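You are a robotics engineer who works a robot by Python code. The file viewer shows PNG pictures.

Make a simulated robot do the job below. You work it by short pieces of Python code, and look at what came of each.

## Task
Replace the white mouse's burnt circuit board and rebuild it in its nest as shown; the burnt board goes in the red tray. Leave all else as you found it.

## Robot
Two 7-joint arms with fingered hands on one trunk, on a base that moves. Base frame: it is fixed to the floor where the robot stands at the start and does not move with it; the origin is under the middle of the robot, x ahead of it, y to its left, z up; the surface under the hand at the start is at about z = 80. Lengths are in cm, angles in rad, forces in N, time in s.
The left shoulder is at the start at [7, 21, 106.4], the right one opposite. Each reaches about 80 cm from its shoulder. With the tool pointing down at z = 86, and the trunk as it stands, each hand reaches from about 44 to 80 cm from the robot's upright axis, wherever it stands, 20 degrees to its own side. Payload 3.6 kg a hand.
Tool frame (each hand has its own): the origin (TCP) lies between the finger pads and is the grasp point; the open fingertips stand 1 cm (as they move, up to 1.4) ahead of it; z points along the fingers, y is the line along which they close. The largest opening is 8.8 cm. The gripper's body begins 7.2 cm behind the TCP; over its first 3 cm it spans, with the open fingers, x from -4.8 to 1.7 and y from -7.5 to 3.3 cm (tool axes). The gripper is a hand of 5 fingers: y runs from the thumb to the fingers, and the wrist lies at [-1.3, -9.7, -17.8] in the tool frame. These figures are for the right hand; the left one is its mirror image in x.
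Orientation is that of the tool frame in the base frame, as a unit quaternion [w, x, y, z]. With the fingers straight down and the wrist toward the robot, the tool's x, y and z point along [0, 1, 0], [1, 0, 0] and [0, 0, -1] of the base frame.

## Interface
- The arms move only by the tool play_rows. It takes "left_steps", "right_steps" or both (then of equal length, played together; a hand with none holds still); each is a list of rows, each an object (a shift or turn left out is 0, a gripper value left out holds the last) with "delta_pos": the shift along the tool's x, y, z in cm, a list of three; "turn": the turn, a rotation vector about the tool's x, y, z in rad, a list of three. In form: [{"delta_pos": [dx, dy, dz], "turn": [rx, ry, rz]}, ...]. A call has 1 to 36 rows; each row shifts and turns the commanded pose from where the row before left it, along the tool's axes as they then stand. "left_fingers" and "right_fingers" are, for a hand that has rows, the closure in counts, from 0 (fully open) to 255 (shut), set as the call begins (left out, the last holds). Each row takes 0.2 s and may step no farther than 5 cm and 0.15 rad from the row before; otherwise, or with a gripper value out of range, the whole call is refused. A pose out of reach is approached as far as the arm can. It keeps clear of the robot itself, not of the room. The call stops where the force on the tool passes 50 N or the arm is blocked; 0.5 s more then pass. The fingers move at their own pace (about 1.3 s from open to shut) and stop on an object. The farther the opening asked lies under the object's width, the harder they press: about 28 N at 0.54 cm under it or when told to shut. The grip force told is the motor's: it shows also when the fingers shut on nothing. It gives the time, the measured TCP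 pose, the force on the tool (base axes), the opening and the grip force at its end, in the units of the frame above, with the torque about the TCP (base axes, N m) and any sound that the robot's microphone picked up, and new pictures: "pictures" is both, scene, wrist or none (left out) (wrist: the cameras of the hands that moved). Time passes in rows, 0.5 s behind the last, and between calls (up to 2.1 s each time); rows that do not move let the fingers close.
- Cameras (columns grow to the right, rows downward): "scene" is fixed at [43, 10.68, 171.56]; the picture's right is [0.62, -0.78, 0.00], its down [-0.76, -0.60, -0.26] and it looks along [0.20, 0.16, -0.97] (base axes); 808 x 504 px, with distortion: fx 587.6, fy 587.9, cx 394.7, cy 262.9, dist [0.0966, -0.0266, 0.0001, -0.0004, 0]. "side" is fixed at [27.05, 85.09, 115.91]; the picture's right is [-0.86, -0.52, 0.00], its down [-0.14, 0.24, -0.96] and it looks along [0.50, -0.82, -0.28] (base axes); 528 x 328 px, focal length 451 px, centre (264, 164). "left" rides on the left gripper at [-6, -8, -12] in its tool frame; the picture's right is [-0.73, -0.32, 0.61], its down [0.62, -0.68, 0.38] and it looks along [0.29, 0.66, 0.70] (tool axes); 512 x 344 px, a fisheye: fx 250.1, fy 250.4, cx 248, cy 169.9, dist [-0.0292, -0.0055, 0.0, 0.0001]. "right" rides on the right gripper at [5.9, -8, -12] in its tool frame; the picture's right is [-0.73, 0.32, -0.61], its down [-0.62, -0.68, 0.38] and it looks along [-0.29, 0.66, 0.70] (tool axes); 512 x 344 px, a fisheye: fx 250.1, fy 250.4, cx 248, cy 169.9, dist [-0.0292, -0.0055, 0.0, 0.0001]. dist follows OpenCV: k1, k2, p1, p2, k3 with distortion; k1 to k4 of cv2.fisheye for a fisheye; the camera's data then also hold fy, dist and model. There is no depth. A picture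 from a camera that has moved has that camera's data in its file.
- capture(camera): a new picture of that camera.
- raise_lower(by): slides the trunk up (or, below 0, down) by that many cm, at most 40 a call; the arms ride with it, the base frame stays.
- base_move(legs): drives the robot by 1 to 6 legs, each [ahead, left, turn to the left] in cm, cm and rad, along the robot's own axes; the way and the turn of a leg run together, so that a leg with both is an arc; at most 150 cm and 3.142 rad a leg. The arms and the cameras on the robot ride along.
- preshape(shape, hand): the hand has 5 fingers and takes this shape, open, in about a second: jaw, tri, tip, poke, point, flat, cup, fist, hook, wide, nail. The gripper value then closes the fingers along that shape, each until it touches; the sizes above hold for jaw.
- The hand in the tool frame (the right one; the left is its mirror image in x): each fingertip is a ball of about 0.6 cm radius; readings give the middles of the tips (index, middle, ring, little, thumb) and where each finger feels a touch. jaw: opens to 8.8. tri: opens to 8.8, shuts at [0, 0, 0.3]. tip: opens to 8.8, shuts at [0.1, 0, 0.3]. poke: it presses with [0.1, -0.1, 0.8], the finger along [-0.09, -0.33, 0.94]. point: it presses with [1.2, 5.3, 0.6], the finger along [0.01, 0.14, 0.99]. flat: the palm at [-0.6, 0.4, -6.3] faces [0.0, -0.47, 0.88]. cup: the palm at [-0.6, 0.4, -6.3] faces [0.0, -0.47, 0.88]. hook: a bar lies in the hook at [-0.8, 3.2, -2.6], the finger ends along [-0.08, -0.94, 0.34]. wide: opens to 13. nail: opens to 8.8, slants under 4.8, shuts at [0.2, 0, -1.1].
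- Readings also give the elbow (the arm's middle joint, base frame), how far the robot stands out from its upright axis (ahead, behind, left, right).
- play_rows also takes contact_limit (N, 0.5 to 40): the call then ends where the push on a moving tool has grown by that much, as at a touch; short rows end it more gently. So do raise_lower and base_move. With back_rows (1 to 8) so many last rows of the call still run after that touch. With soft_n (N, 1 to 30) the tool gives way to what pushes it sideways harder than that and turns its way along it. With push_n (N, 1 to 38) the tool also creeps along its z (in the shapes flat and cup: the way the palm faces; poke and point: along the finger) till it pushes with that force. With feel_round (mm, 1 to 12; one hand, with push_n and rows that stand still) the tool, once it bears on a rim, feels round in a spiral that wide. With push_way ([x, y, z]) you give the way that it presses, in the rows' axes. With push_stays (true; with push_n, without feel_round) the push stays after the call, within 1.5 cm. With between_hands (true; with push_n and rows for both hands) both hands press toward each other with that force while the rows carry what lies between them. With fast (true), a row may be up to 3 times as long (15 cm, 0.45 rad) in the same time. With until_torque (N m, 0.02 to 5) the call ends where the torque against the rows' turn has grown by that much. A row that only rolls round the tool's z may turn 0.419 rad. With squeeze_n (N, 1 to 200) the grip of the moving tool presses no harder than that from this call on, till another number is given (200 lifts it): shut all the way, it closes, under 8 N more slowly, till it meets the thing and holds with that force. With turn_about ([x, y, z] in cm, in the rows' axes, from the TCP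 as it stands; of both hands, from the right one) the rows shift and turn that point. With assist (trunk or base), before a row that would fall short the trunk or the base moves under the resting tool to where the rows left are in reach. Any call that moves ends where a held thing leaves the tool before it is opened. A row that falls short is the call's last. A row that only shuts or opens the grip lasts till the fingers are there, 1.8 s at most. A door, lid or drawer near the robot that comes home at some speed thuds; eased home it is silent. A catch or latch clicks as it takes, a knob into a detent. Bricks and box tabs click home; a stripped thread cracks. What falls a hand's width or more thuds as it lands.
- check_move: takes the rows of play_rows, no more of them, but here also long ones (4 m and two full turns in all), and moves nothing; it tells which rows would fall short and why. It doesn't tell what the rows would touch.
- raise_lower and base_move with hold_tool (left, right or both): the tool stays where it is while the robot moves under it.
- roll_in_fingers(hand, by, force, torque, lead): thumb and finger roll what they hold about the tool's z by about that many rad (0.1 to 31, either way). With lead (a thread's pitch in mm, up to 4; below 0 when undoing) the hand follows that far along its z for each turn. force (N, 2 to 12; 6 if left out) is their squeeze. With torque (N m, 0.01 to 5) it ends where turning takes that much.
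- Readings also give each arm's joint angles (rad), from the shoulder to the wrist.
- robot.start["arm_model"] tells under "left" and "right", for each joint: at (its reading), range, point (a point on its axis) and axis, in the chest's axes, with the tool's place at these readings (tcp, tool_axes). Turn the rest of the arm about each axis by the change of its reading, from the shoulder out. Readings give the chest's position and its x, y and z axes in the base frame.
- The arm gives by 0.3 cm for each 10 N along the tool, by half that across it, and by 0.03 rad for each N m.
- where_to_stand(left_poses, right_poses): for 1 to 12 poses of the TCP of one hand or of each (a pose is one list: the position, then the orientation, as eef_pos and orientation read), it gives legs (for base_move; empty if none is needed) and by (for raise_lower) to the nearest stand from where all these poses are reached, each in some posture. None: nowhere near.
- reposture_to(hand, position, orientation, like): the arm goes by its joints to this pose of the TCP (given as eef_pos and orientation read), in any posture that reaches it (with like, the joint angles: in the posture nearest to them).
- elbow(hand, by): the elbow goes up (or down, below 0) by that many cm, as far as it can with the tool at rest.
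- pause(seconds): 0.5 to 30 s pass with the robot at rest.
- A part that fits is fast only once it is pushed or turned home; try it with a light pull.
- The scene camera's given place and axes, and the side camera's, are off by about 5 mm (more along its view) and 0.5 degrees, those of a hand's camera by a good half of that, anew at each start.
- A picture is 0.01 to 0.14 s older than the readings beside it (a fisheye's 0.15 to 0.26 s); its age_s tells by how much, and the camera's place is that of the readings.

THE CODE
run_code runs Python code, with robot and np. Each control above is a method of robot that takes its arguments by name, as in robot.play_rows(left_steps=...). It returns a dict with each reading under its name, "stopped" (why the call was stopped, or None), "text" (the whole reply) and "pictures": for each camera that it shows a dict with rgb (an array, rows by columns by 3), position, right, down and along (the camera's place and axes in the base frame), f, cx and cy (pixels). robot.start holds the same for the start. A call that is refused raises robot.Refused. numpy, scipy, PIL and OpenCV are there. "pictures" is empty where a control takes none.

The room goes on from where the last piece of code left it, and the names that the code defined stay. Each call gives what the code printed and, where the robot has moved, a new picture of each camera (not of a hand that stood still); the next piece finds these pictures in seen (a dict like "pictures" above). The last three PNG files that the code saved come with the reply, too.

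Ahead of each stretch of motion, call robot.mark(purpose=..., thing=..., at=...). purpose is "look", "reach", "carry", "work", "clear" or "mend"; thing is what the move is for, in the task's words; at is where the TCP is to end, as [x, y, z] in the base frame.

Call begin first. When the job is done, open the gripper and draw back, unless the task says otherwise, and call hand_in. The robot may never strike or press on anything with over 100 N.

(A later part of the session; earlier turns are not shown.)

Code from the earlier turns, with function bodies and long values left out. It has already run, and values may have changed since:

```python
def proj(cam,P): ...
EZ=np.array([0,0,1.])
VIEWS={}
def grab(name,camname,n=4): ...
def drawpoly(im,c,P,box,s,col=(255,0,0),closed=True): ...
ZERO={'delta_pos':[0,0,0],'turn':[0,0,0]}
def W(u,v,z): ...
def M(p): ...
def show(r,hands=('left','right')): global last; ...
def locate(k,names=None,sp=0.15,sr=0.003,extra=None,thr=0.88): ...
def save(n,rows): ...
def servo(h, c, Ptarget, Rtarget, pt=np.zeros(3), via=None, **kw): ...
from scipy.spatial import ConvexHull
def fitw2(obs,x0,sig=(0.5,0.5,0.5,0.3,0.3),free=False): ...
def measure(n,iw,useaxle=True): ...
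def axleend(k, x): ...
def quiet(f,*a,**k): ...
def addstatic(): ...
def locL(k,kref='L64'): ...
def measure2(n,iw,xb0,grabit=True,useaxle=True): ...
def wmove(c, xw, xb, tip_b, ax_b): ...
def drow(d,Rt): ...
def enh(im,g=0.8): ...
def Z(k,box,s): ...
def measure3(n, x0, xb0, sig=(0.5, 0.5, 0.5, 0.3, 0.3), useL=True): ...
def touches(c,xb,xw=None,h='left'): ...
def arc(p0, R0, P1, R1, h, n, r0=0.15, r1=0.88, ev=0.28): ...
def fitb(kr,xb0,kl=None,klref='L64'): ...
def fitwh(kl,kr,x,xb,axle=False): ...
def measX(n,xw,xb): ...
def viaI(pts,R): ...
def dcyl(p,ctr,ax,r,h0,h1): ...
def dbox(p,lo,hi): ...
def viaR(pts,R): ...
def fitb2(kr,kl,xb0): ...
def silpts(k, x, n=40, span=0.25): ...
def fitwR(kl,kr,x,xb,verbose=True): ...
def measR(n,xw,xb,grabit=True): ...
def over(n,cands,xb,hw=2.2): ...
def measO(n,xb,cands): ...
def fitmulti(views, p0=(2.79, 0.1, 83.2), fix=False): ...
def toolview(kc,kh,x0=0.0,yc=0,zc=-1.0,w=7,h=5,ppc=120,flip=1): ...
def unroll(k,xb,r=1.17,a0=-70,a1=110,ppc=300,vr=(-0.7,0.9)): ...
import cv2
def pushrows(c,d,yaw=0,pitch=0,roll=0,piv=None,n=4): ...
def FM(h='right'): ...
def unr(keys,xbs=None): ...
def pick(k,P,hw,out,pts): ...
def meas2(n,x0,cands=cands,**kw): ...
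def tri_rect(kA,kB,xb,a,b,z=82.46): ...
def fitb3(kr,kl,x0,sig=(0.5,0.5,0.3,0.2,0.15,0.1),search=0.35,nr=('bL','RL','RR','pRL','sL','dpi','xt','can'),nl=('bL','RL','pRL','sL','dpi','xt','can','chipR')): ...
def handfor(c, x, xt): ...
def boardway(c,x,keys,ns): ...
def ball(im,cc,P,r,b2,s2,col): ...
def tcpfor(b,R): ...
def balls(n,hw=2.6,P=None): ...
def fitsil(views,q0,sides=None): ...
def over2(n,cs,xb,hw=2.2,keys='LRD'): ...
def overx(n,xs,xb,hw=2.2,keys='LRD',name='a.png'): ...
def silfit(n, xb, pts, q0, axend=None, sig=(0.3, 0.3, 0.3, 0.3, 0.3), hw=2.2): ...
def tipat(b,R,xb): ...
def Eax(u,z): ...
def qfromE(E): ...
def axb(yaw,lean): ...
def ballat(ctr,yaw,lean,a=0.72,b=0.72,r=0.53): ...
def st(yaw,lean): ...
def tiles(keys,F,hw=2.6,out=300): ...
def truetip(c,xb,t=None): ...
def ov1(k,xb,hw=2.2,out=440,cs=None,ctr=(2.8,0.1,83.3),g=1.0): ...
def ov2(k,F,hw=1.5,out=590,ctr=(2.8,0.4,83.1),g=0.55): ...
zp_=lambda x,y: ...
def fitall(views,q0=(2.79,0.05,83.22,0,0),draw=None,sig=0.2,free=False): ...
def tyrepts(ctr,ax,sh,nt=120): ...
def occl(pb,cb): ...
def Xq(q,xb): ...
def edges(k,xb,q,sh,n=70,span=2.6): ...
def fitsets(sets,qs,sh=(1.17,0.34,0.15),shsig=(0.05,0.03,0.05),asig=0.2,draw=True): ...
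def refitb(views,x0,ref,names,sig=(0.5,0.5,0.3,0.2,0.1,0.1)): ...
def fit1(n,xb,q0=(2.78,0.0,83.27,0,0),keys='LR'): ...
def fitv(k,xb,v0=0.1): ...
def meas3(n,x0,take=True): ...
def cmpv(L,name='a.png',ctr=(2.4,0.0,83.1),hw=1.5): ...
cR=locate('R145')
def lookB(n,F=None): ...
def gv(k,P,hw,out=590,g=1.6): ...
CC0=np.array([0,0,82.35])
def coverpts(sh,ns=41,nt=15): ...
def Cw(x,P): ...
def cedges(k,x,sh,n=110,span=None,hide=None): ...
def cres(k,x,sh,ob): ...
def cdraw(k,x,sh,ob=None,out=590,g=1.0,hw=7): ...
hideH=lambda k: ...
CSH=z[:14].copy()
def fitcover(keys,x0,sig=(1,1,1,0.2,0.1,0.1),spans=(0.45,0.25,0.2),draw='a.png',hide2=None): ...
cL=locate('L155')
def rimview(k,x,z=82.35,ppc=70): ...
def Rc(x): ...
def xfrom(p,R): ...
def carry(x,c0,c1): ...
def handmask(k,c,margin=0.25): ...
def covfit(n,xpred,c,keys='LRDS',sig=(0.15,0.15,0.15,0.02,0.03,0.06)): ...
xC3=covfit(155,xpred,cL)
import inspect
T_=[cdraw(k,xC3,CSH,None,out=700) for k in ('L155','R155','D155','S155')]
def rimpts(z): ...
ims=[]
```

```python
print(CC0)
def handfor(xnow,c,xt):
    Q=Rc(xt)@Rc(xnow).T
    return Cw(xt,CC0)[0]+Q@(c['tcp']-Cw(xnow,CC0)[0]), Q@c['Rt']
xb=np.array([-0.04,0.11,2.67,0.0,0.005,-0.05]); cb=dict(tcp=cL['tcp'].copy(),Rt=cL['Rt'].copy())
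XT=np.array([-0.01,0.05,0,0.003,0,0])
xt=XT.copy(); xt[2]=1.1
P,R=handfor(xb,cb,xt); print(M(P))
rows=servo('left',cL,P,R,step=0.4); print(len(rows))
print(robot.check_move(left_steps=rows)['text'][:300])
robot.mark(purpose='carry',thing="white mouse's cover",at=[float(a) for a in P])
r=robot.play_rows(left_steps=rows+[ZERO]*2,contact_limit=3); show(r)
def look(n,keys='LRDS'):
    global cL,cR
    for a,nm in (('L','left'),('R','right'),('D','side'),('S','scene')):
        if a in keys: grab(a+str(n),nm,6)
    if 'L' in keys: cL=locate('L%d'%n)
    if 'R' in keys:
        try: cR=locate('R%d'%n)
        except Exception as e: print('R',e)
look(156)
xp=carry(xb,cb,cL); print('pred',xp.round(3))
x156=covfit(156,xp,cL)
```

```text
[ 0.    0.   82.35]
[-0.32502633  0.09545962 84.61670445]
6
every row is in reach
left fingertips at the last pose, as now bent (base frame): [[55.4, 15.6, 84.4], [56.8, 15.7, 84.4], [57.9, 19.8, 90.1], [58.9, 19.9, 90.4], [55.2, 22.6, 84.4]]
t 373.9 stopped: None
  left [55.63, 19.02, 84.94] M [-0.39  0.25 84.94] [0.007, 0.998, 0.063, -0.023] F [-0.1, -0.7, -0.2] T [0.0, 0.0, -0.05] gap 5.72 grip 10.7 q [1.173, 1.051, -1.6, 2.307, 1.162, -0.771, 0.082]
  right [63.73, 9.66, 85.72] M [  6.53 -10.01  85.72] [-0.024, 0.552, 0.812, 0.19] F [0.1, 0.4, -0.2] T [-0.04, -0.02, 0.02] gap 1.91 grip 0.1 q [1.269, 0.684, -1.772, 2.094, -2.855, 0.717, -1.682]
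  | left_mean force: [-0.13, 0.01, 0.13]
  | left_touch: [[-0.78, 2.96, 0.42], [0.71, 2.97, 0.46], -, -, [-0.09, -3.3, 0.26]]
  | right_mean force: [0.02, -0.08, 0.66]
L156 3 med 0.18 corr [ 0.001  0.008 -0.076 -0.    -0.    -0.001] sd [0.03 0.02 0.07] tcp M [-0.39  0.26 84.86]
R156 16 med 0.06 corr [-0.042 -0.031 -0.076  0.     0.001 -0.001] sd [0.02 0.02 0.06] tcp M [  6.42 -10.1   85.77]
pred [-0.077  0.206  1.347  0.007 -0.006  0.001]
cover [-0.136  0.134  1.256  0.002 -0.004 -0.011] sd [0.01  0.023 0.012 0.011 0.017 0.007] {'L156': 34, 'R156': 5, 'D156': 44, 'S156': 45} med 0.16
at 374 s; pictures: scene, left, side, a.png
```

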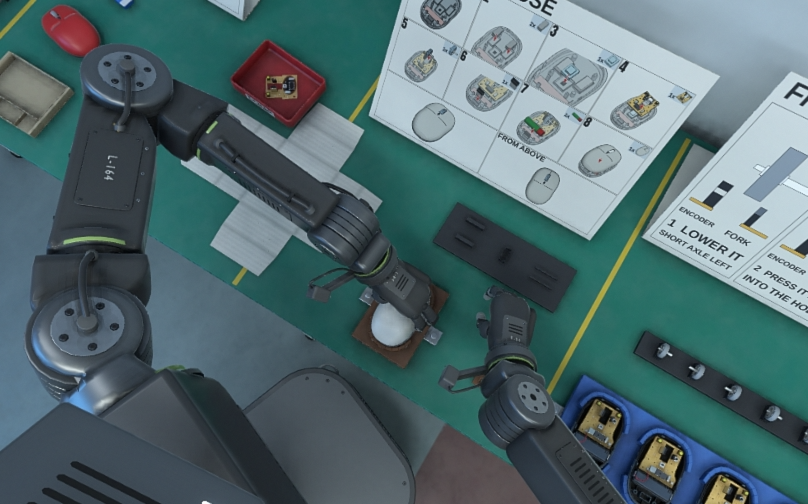

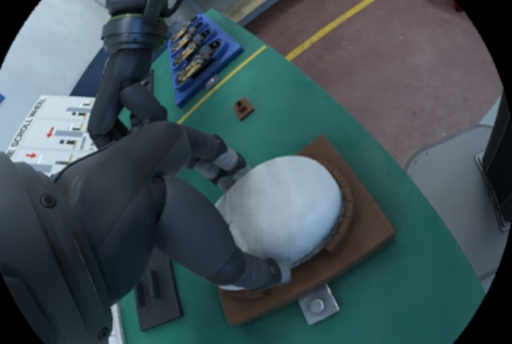

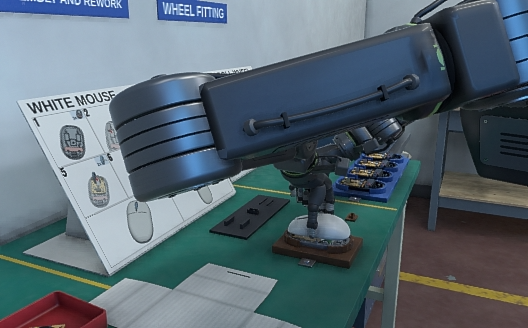

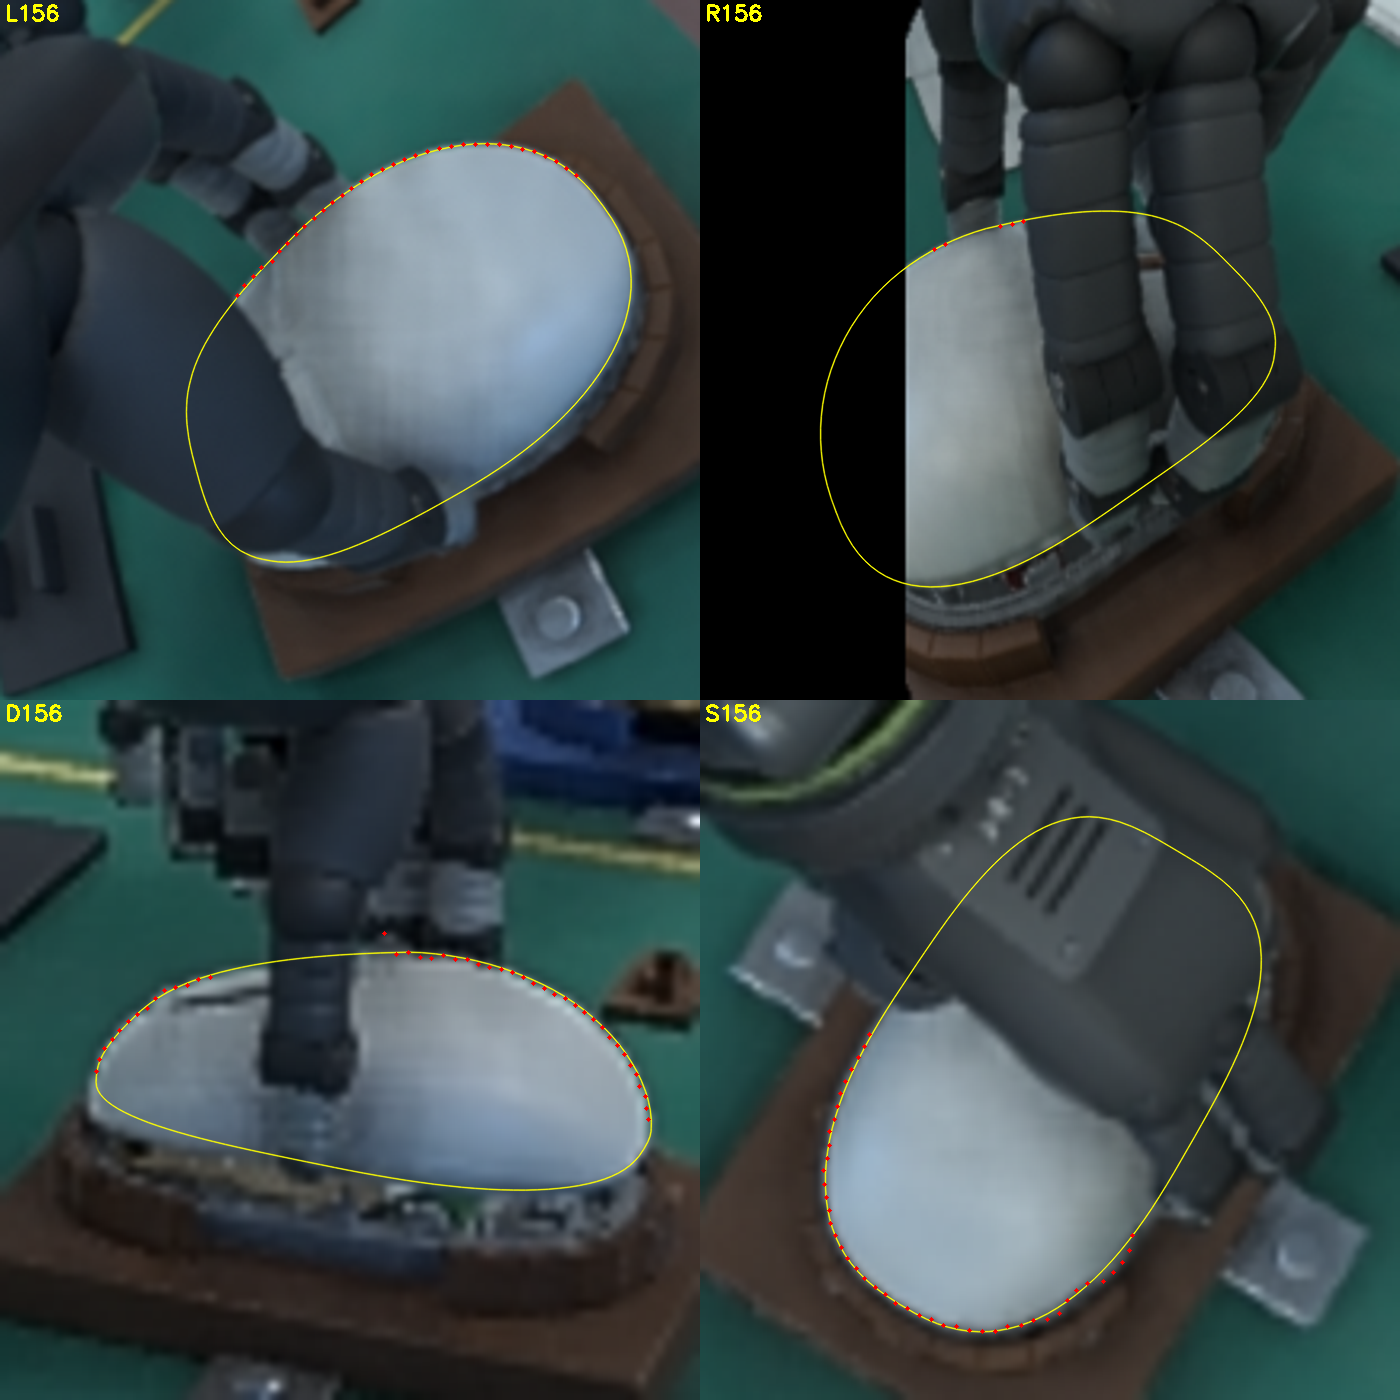

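```python
ims=[]
for k in ('D156','L156'):
    cc,b2,s2,im=gv(k,W(-0.3,1.5,83.0),6.5,1300,0.9)
    im2=im.copy()
    for x,col in ((XT,(0,255,255)),(x156,(255,0,0))):
        Q=Cw(x,rimpts(82.35))
        for uv in proj(cc,Q): cv2.circle(im2,(int((uv[0]+.5-b2[0])*s2),int((uv[1]+.5-b2[1])*s2)),1,col,-1)
    if k[0]=='D': save('a.png',[im[300:900],im2[300:900]])
    else: save('b.png',[im2])
```

```text
at 374 s; pictures: a.png, b.png
```

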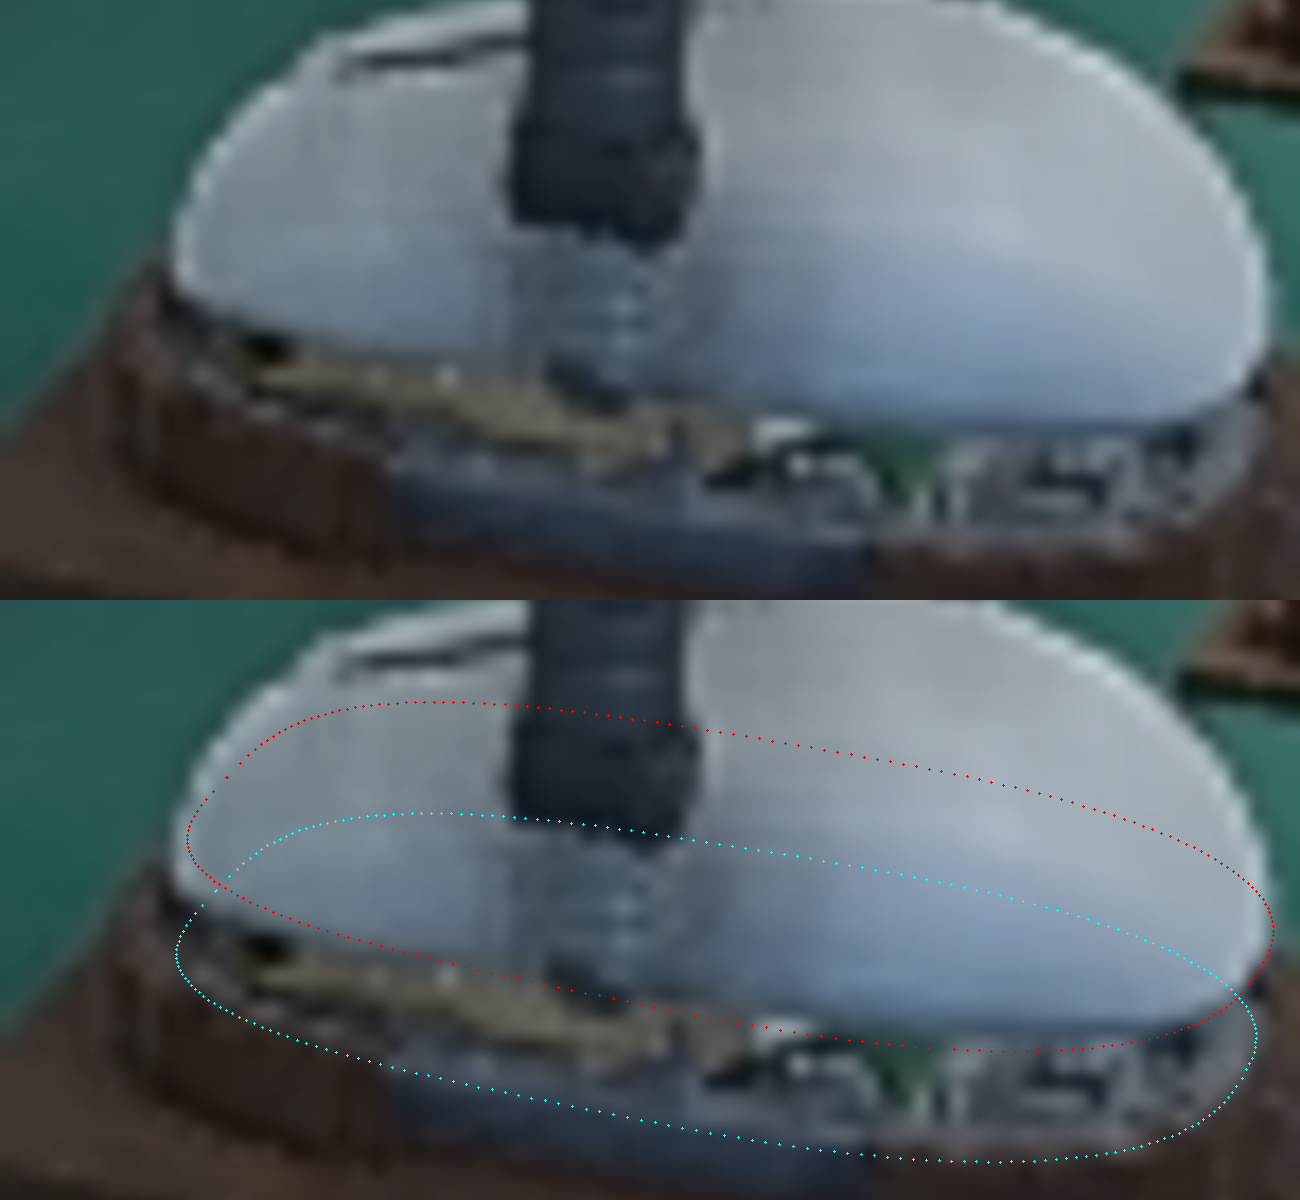

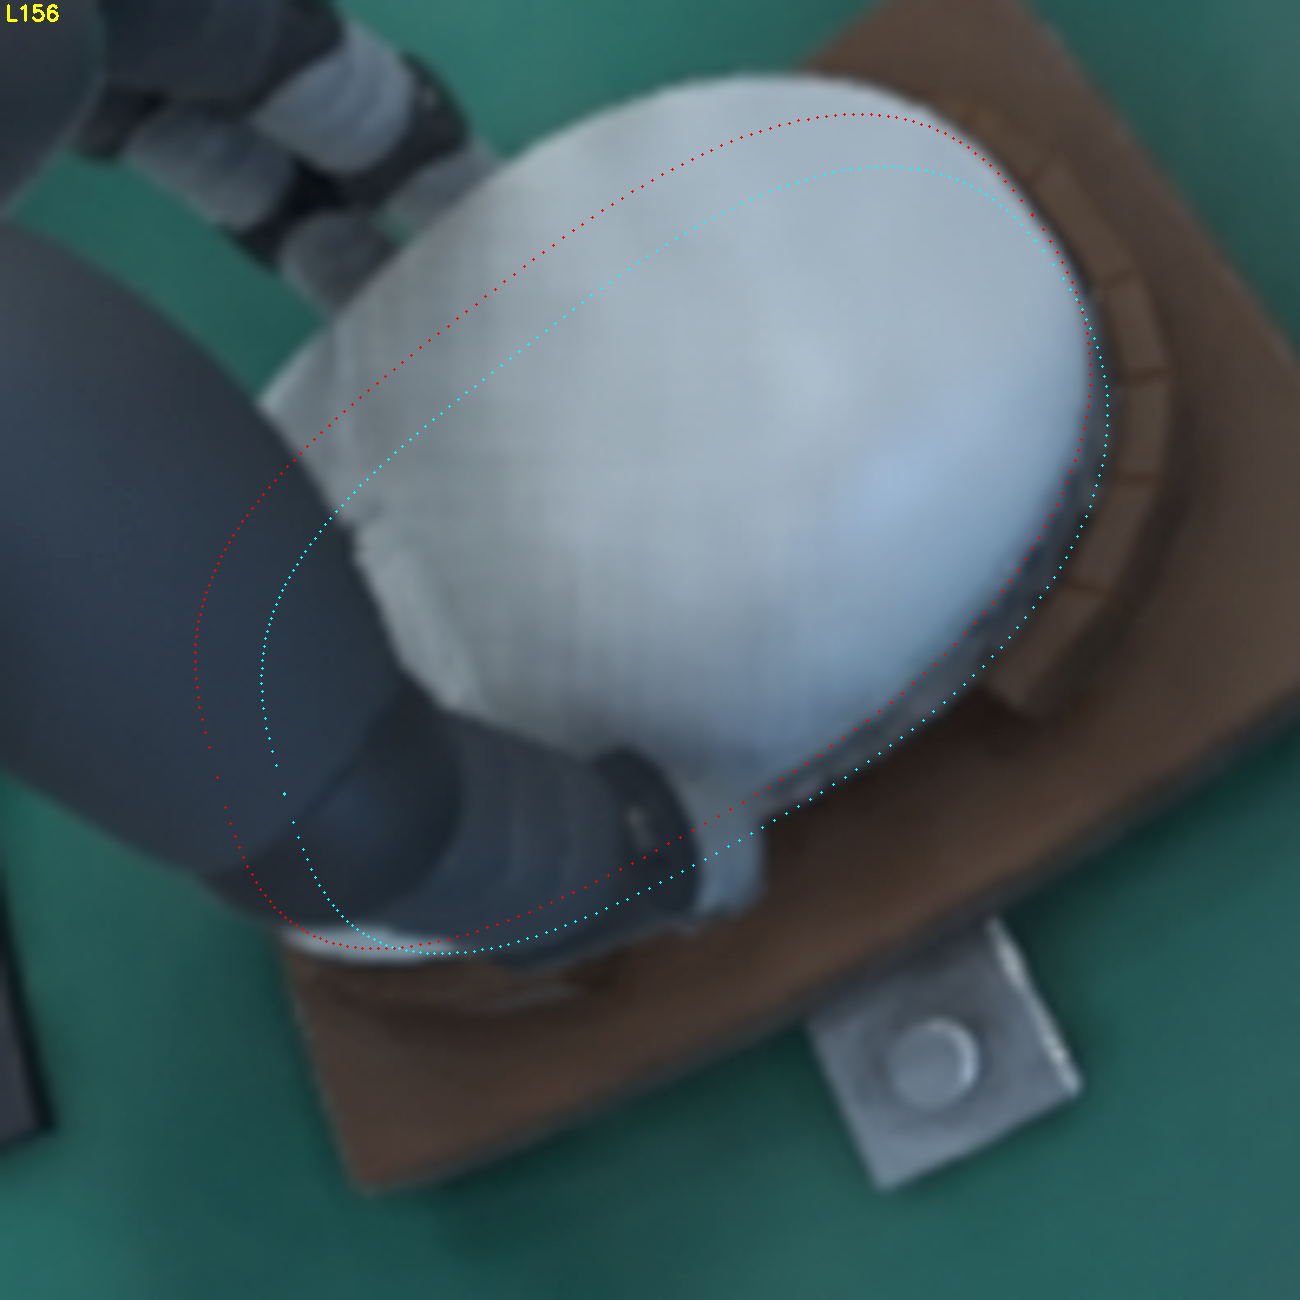

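```python
for k,c in list(VIEWS.items())[:60]:
    print(k, M(c['tcp']).round(1) if 'tcp' in c else '', end=' | ')
```

```text
S0  | D0  | R0 [ -3.3 -27.4  96.3] | L0 [-15.6  22.4  97.3] | L1 [ 0.9 13.2 96. ] | R1 [ 13.8 -13.2  96.3] | S1  | D1  | L2 [-0.5 -0.1 87.2] | S2  | L3 [-0.4  0.1 83.9] | D3  | L4 [-0.5  0.1 84.8] | D4  | R5 [-5.3 -9.5 82.6] | L5 [-0.5  0.1 83.8] | S5  | R6 [-5.6 -7.7 80.3] | L6 [ 0.6  0.1 83.5] | R7 [-5.5 -6.2 80. ] | L7 [ 0.6  0.1 83.5] | R8 [-5.7 -7.4 80.3] | L8 [ 0.7  0.1 83.5] | R9 [-5.5 -6.8 80.3] | L9 [ 0.5  0.2 83.5] | Lcov [ 0.5  0.2 83.5] | R10 [-5.7 -5.8 80.2] | L10 [ 0.5  0.1 84.4] | R11 [-5.6 -7.6 80.4] | L11 [ 0.6  0.2 84.2] | D11  | S12  | R12 [-5.6 -7.6 80.4] | L12 [13.1  7.9 82.6] | D12  | L13 [13.   7.9 81.2] | R13 [-5.5 -7.6 80.4] | L14 [13.   7.9 81.2] | L15 [ 3.   0.2 87.3] | R15 [-5.6 -7.6 80.4] | D15  | S15  | L16 [ 2.6  0.1 86.3] | R16 [-4.3 -4.4 82.1] | S16  | D16  | L17 [ 2.6  0.  86.3] | D17  | R17 [-4.3 -4.5 82.1] | L18 [ 2.8  0.3 84. ] | D18  | R18 [-4.1 -4.3 81.1] | Lwh [ 3.  1. 84.] | Dwh  | L19 [ 2.8  0.3 84.2] | D19  | L20 [ 2.9  0.  84.9] | D20  | L21 [ 2.9  0.3 84.8] | L22 [ 2.9  0.3 83.8] |
at 374 s; pictures: none, as the robot has not moved
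```

```python
T_=[]
for k,x in (('L2',np.zeros(6)),('L3',np.zeros(6)),('L6',np.zeros(6)),('L156',x156)):
    T_.append(cdraw(k,x,CSH,None,out=750,g=0.9))
save('a.png',[T_[:2],T_[2:]])
T_=[]
for k,x in (('L1',np.zeros(6)),('R1',np.zeros(6)),('S0',np.zeros(6)),('D3',np.zeros(6))):
    T_.append(cdraw(k,x,CSH,None,out=750,g=0.9))
save('b.png',[T_[:2],T_[2:]])
```

```text
at 374 s; pictures: a.png, b.png
```

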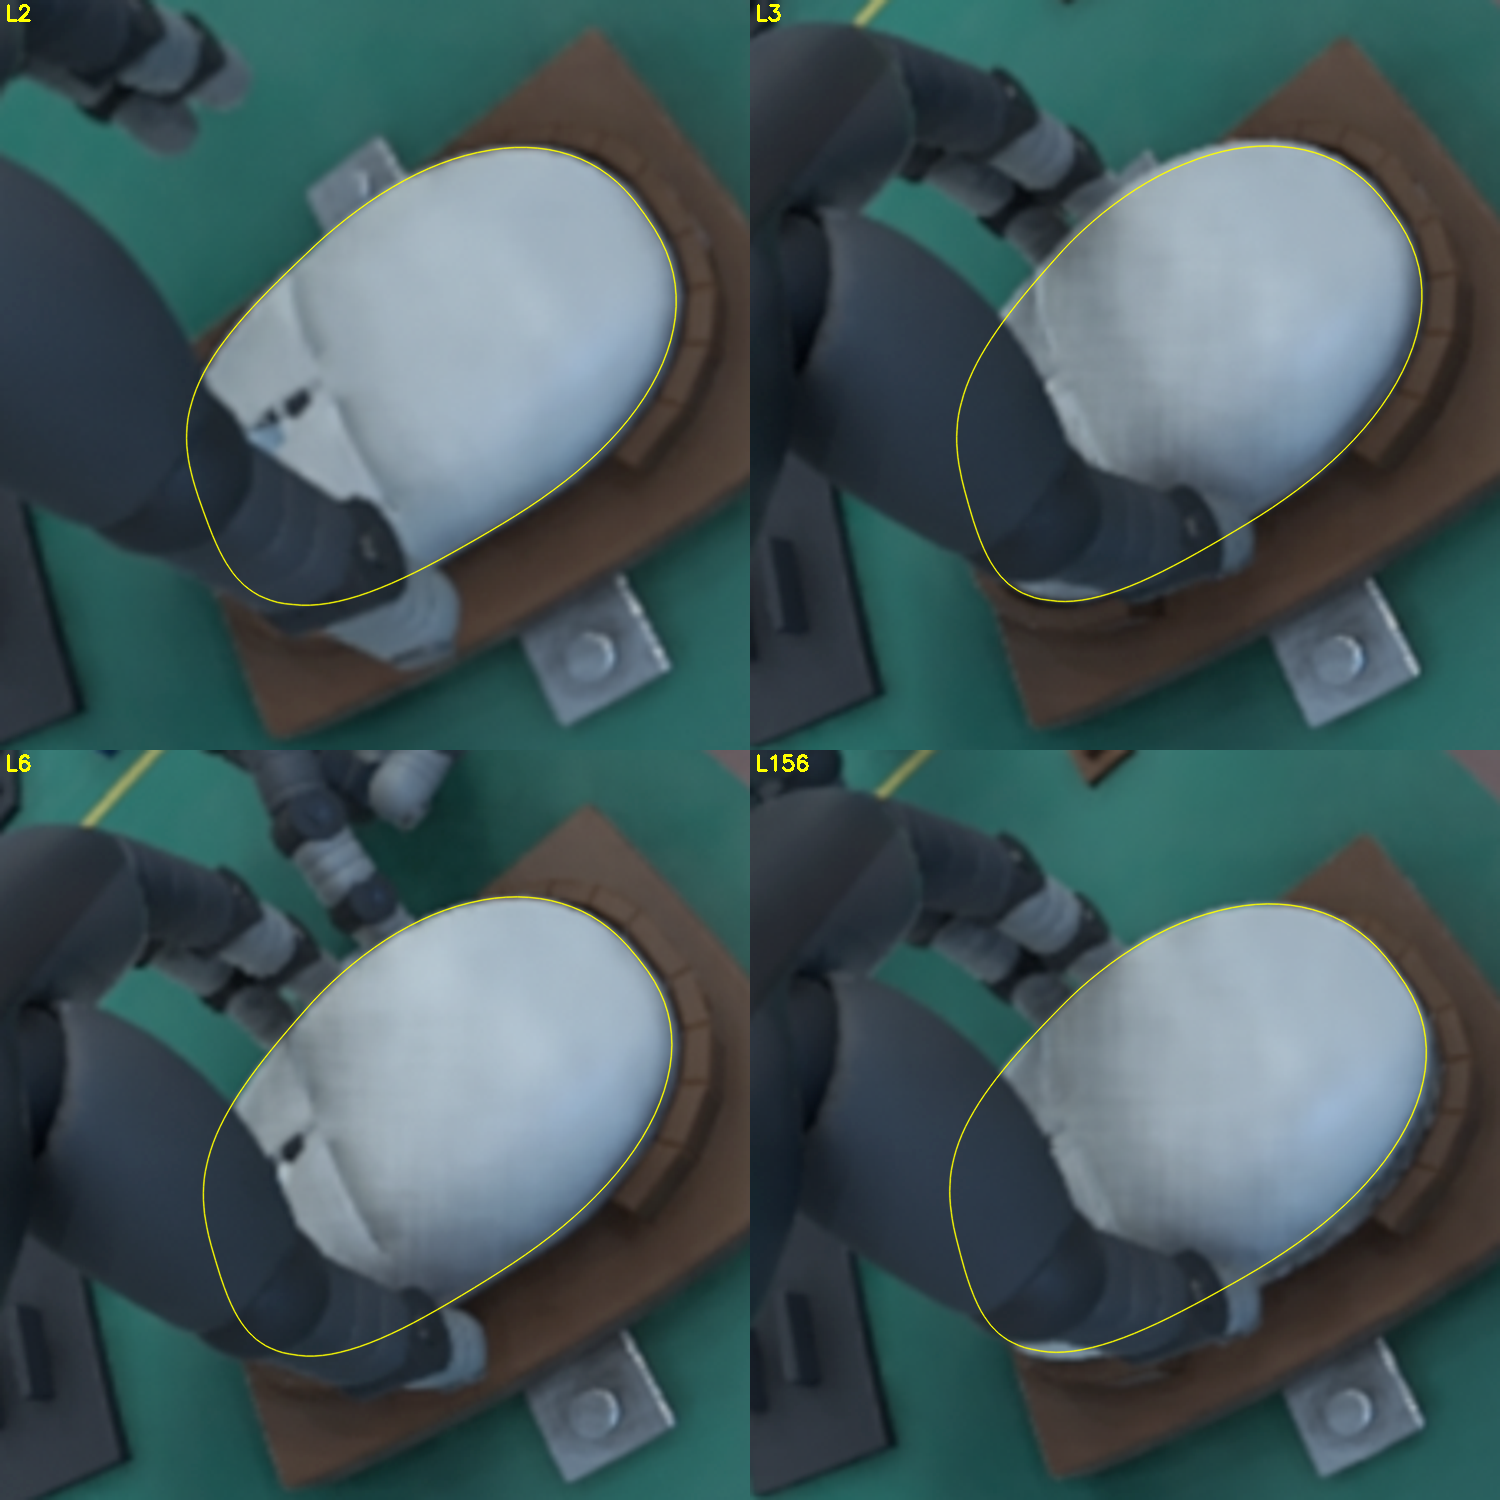

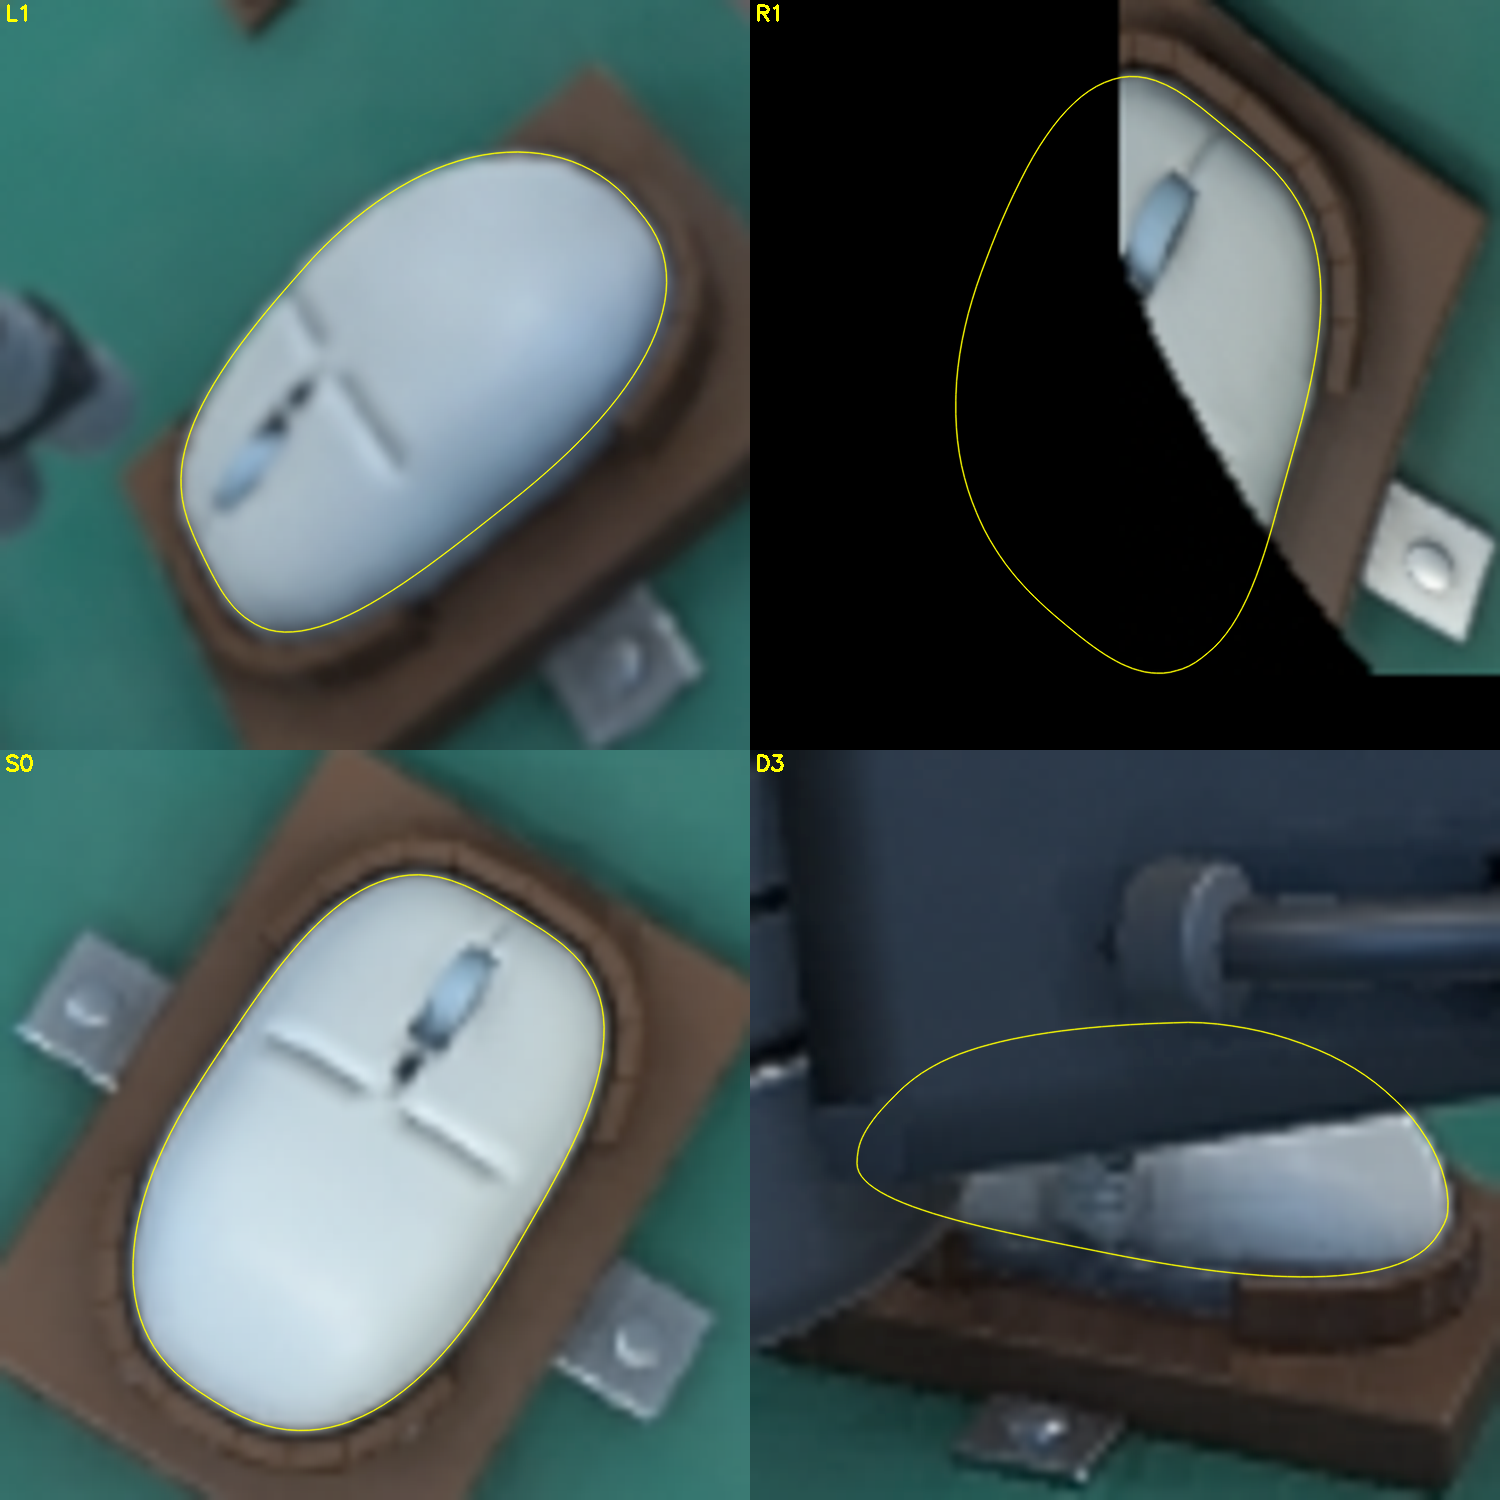

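```python
print([k for k in VIEWS if k[0] in 'DS'][-24:])
xt0=fitcover(['S15','D15'],[12.5,7.75,-2.4,0,0,0],sig=(1,1,0.3,0.2,0.01,0.01),draw=None)
ims=[]
for k,x in (('D15',xt0),('D156',x156)):
    cc,b2,s2,im=gv(k,Cw(x,[0,0,83.3])[0],7,1200,0.9)
    P=Cw(x,coverpts(CSH,61,25)); drawpoly(im,cc,P[ConvexHull(proj(cc,P)).vertices],b2,s2,(255,255,0))
    Q=Cw(x,rimpts(82.35)); 
    for uv in proj(cc,Q): cv2.circle(im,(int((uv[0]+.5-b2[0])*s2),int((uv[1]+.5-b2[1])*s2)),1,(255,0,0),-1)
    ims.append(im[350:950])
save('a.png',ims)
```

```text
['D128', 'D129', 'D130', 'D131', 'D132', 'D133', 'D134', 'D135', 'D136', 'D137', 'D145', 'D146', 'S146', 'D147', 'D148', 'D149', 'D150', 'D152', 'S152', 'D153', 'D155', 'S155', 'D156', 'S156']
cover [12.514  8.016 -2.353 -0.031  0.003 -0.01 ] sd [0.024 0.023 0.032 0.014 0.01  0.011] {'S15': 50, 'D15': 55} med 0.11
at 374 s; pictures: a.png
```

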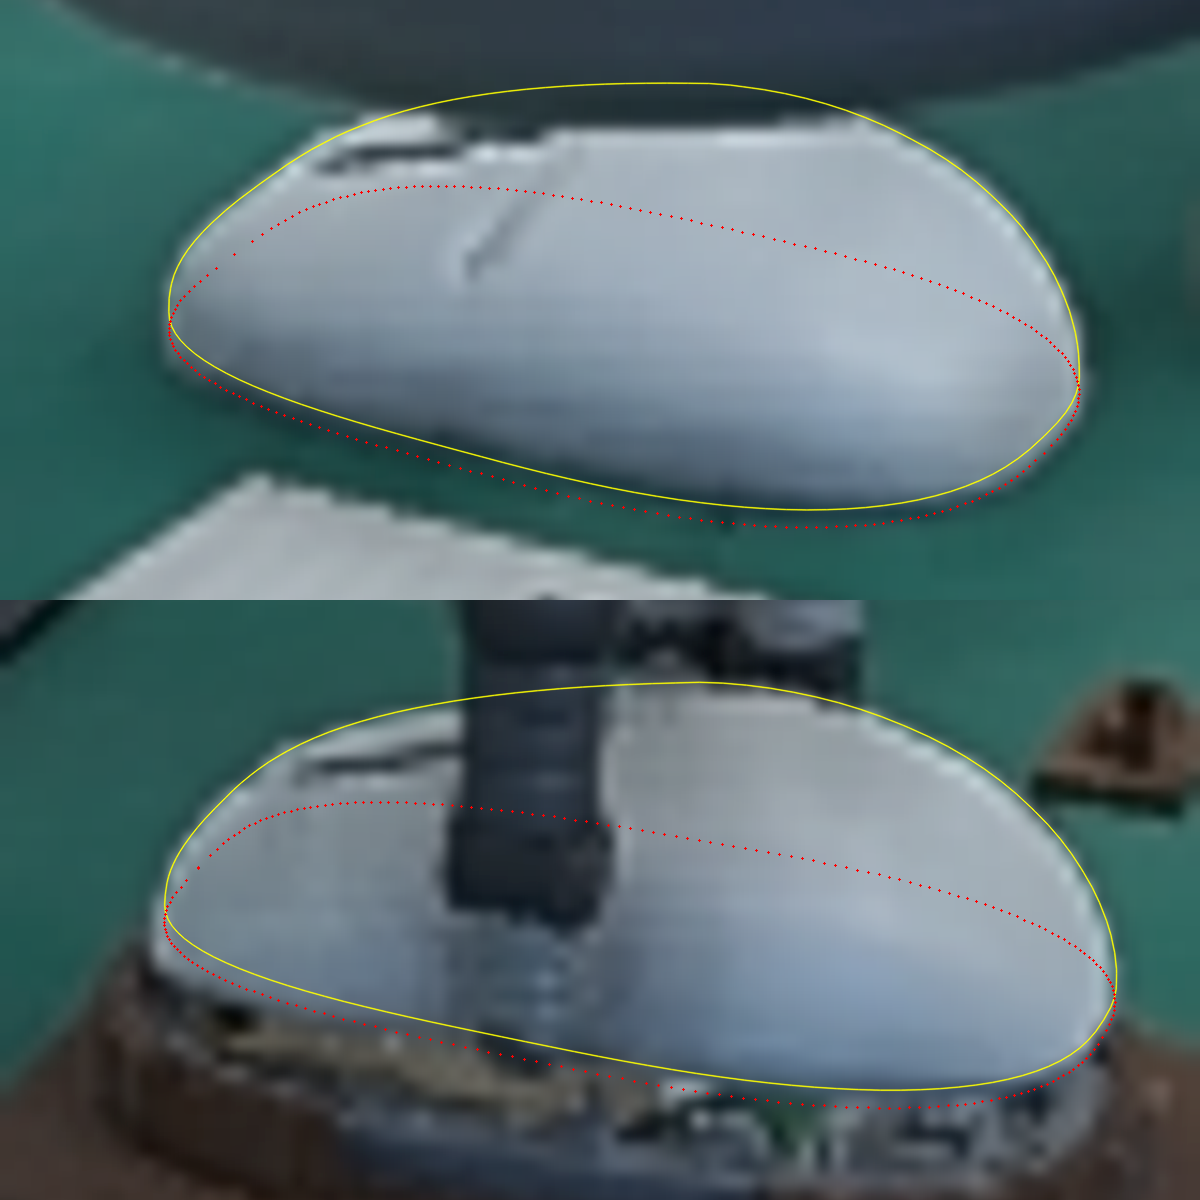

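```python
xb=np.array([-0.08,0.17,1.25,0.008,0.0,0.003]); cb=dict(tcp=cL['tcp'].copy(),Rt=cL['Rt'].copy())
xt=XT.copy(); xt[2]=0.55
P,R=handfor(xb,cb,xt); print(M(P))
rows=servo('left',cL,P,R,step=0.2); print(len(rows))
robot.mark(purpose='carry',thing="white mouse's cover",at=[float(a) for a in P])
r=robot.play_rows(left_steps=rows+[ZERO]*3,contact_limit=2); show(r,('left',))
look(157)
xp=carry(xb,cb,cL); print('pred',xp.round(3))
x157=covfit(157,xp,cL)
```

```text
[-0.32468004  0.13858991 84.16298558]
5
t 375.8 stopped: None
  left [55.66, 18.89, 83.97] M [-0.38  0.12 83.97] [0.005, 0.998, 0.06, -0.022] F [0.2, 0.2, -0.2] T [0.02, -0.01, 0.0] gap 5.72 grip 11.2 q [1.159, 1.035, -1.607, 2.286, 1.148, -0.764, 0.073]
  | left_mean force: [0.1, 0.03, -0.28]
  | left_touch: [[-0.75, 2.94, 0.39], [0.69, 3.01, 0.41], -, -, [-0.13, -3.36, 0.29]]
  | right_mean force: [0.4, -0.41, -0.14]
L157 3 med 0.09 corr [ 0.061 -0.032 -0.12  -0.     0.001 -0.001] sd [0.02 0.02 0.07] tcp M [-0.32  0.08 83.85]
R157 16 med 0.06 corr [-0.037 -0.033 -0.086  0.     0.001 -0.001] sd [0.02 0.02 0.06] tcp M [  6.42 -10.1   85.77]
pred [-0.01  -0.007  0.236  0.001  0.004  0.002]
cover [-0.051  0.036  0.343  0.013 -0.009 -0.015] sd [0.011 0.022 0.015 0.01  0.016 0.007] {'L157': 34, 'R157': 6, 'D157': 44, 'S157': 45} med 0.15
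at 376 s; pictures: scene, left, side, a.png
```

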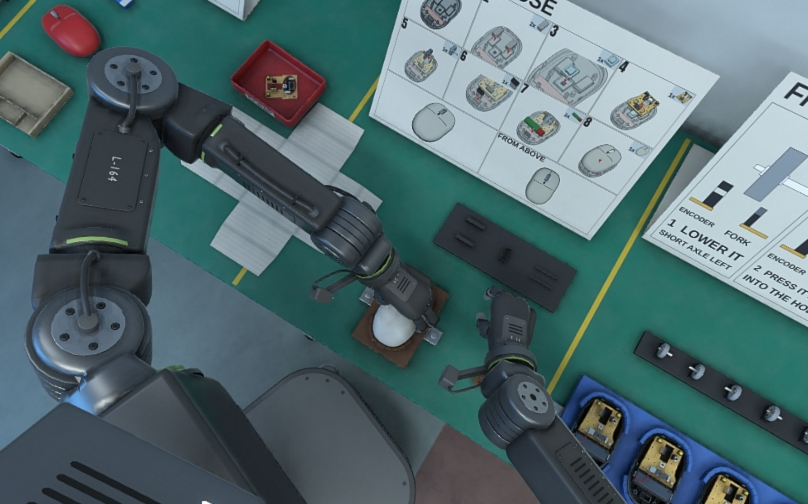

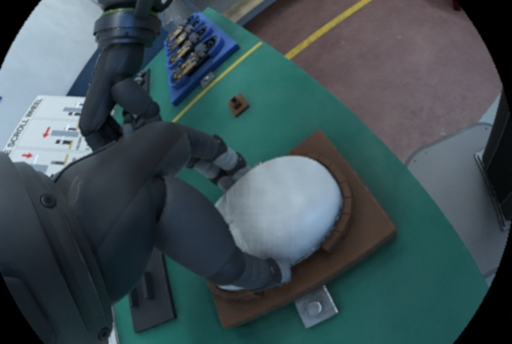

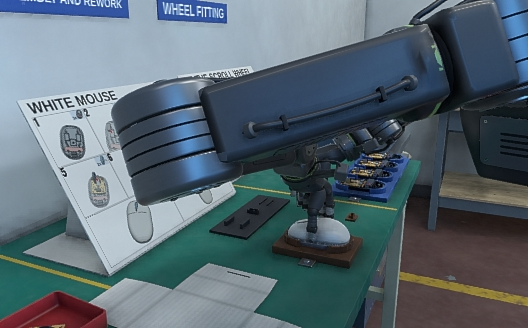

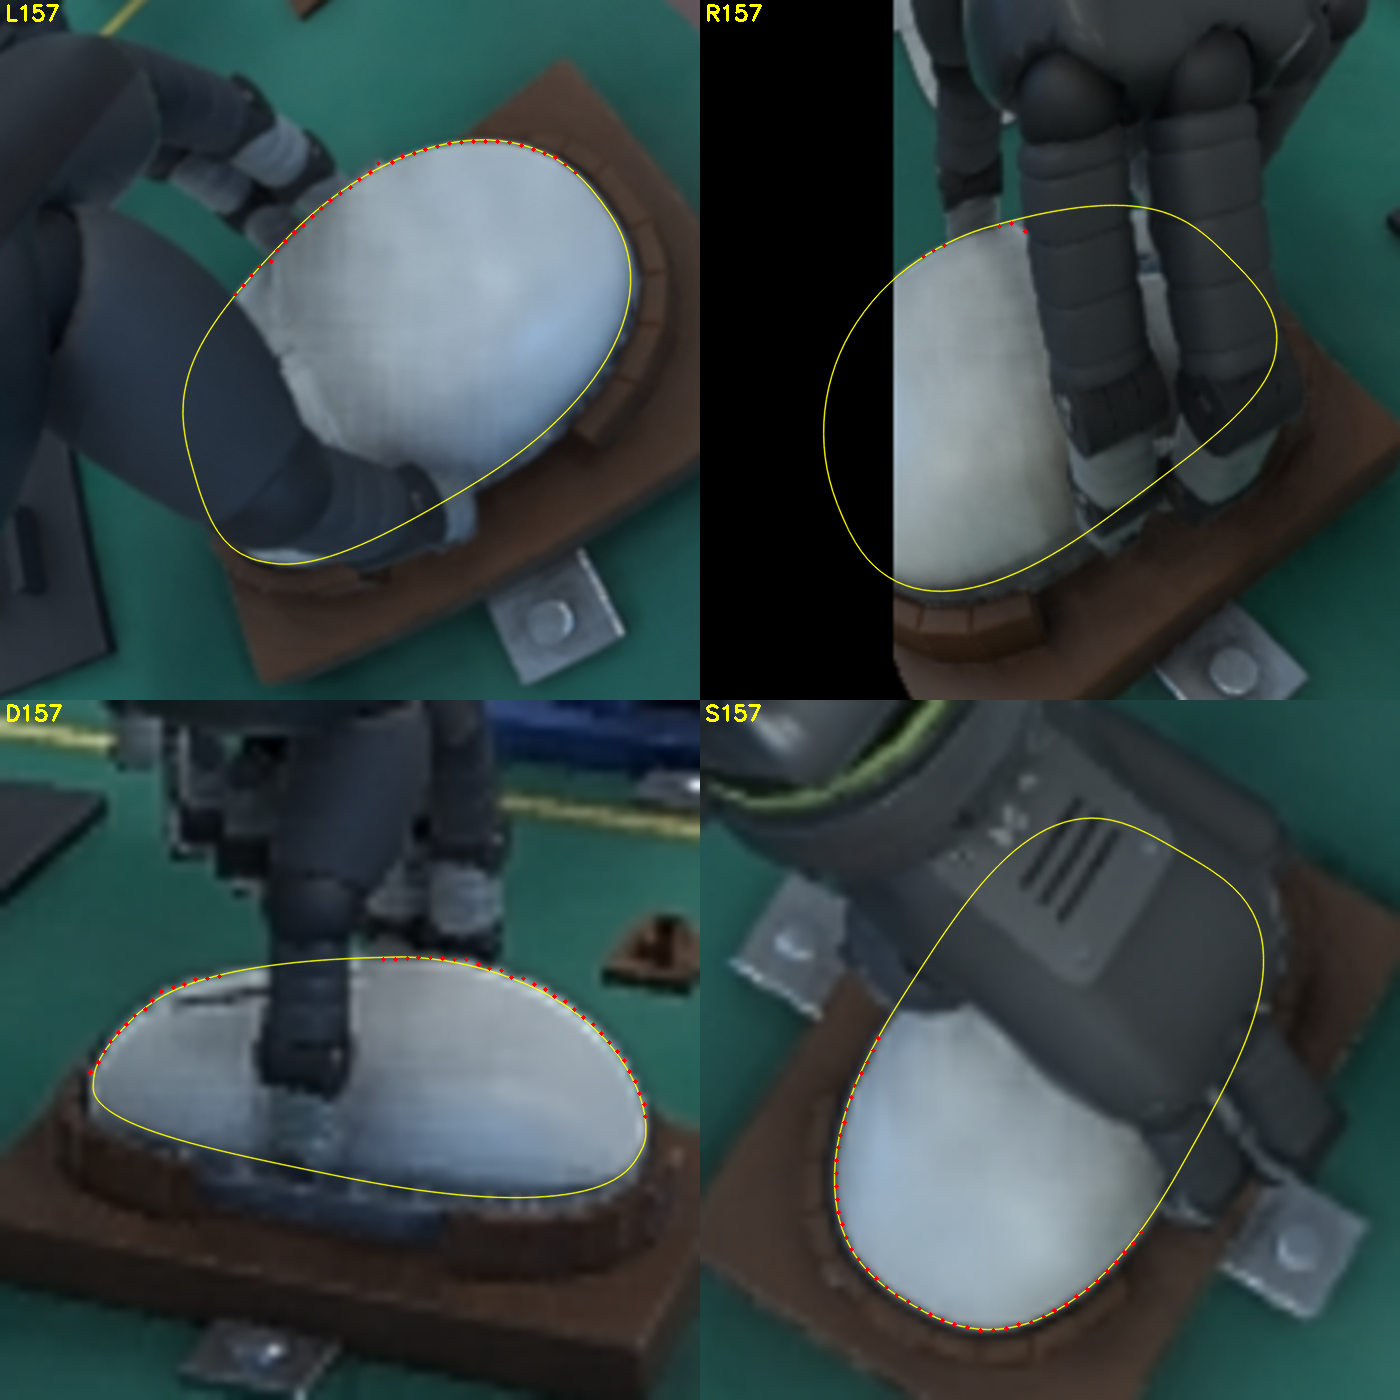

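```python
xb=np.array([-0.03,0.02,0.32,0.005,0.0,0.0]); cb=dict(tcp=cL['tcp'].copy(),Rt=cL['Rt'].copy())
robot.mark(purpose='carry',thing="white mouse's cover",at=[float(a) for a in cL['tcp']-EZ*0.35])
rows=pushrows(cL,[0.02,0.03,-0.2],n=2)+pushrows(cL,[0,0,-0.6],n=8)
r=robot.play_rows(left_steps=rows+[ZERO]*3,contact_limit=5); show(r,('left',))
look(158)
xp=carry(xb,cb,cL); print('pred',xp.round(3))
x158=covfit(158,xp,cL)
```

```text
t 378.3 stopped: stopped in row 10 (left hand): the force on the tool changed by as much as was asked; the commanded pose now lies on the row's line, as far along as the tool got
  left [55.72, 18.87, 83.59] M [-0.32  0.09 83.59] [0.004, 0.998, 0.059, -0.022] F [0.6, -1.4, 0.6] T [0.07, -0.01, 0.02] gap 5.58 grip 11.8 q [1.15, 1.035, -1.609, 2.279, 1.141, -0.759, 0.07]
  | left_touch: [[-0.85, 3.02, 0.27], [0.76, 3.0, 0.43], -, -, [0.0, -3.26, 0.35]]
  | heard: snap
  | stopped in row 10 (left hand): the force on the tool changed by as much as was asked; the commanded pose now lies on the row's line, as far along as the tool got
L158 3 med 0.11 corr [ 0.069  0.033 -0.092 -0.     0.001  0.001] sd [0.03 0.02 0.07] tcp M [-0.25  0.11 83.5 ]
R158 16 med 0.06 corr [ 0.01  -0.152 -0.09   0.     0.001 -0.001] sd [0.02 0.02 0.06] tcp M [  6.43 -10.13  85.75]
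pred [ 0.045  0.059 -0.032  0.005  0.002 -0.001]
cover [-0.007  0.069  0.042  0.007 -0.01  -0.007] sd [0.011 0.021 0.013 0.01  0.014 0.006] {'L158': 33, 'R158': 6, 'D158': 43, 'S158': 46} med 0.14
at 378 s; pictures: scene, left, side, a.png
```

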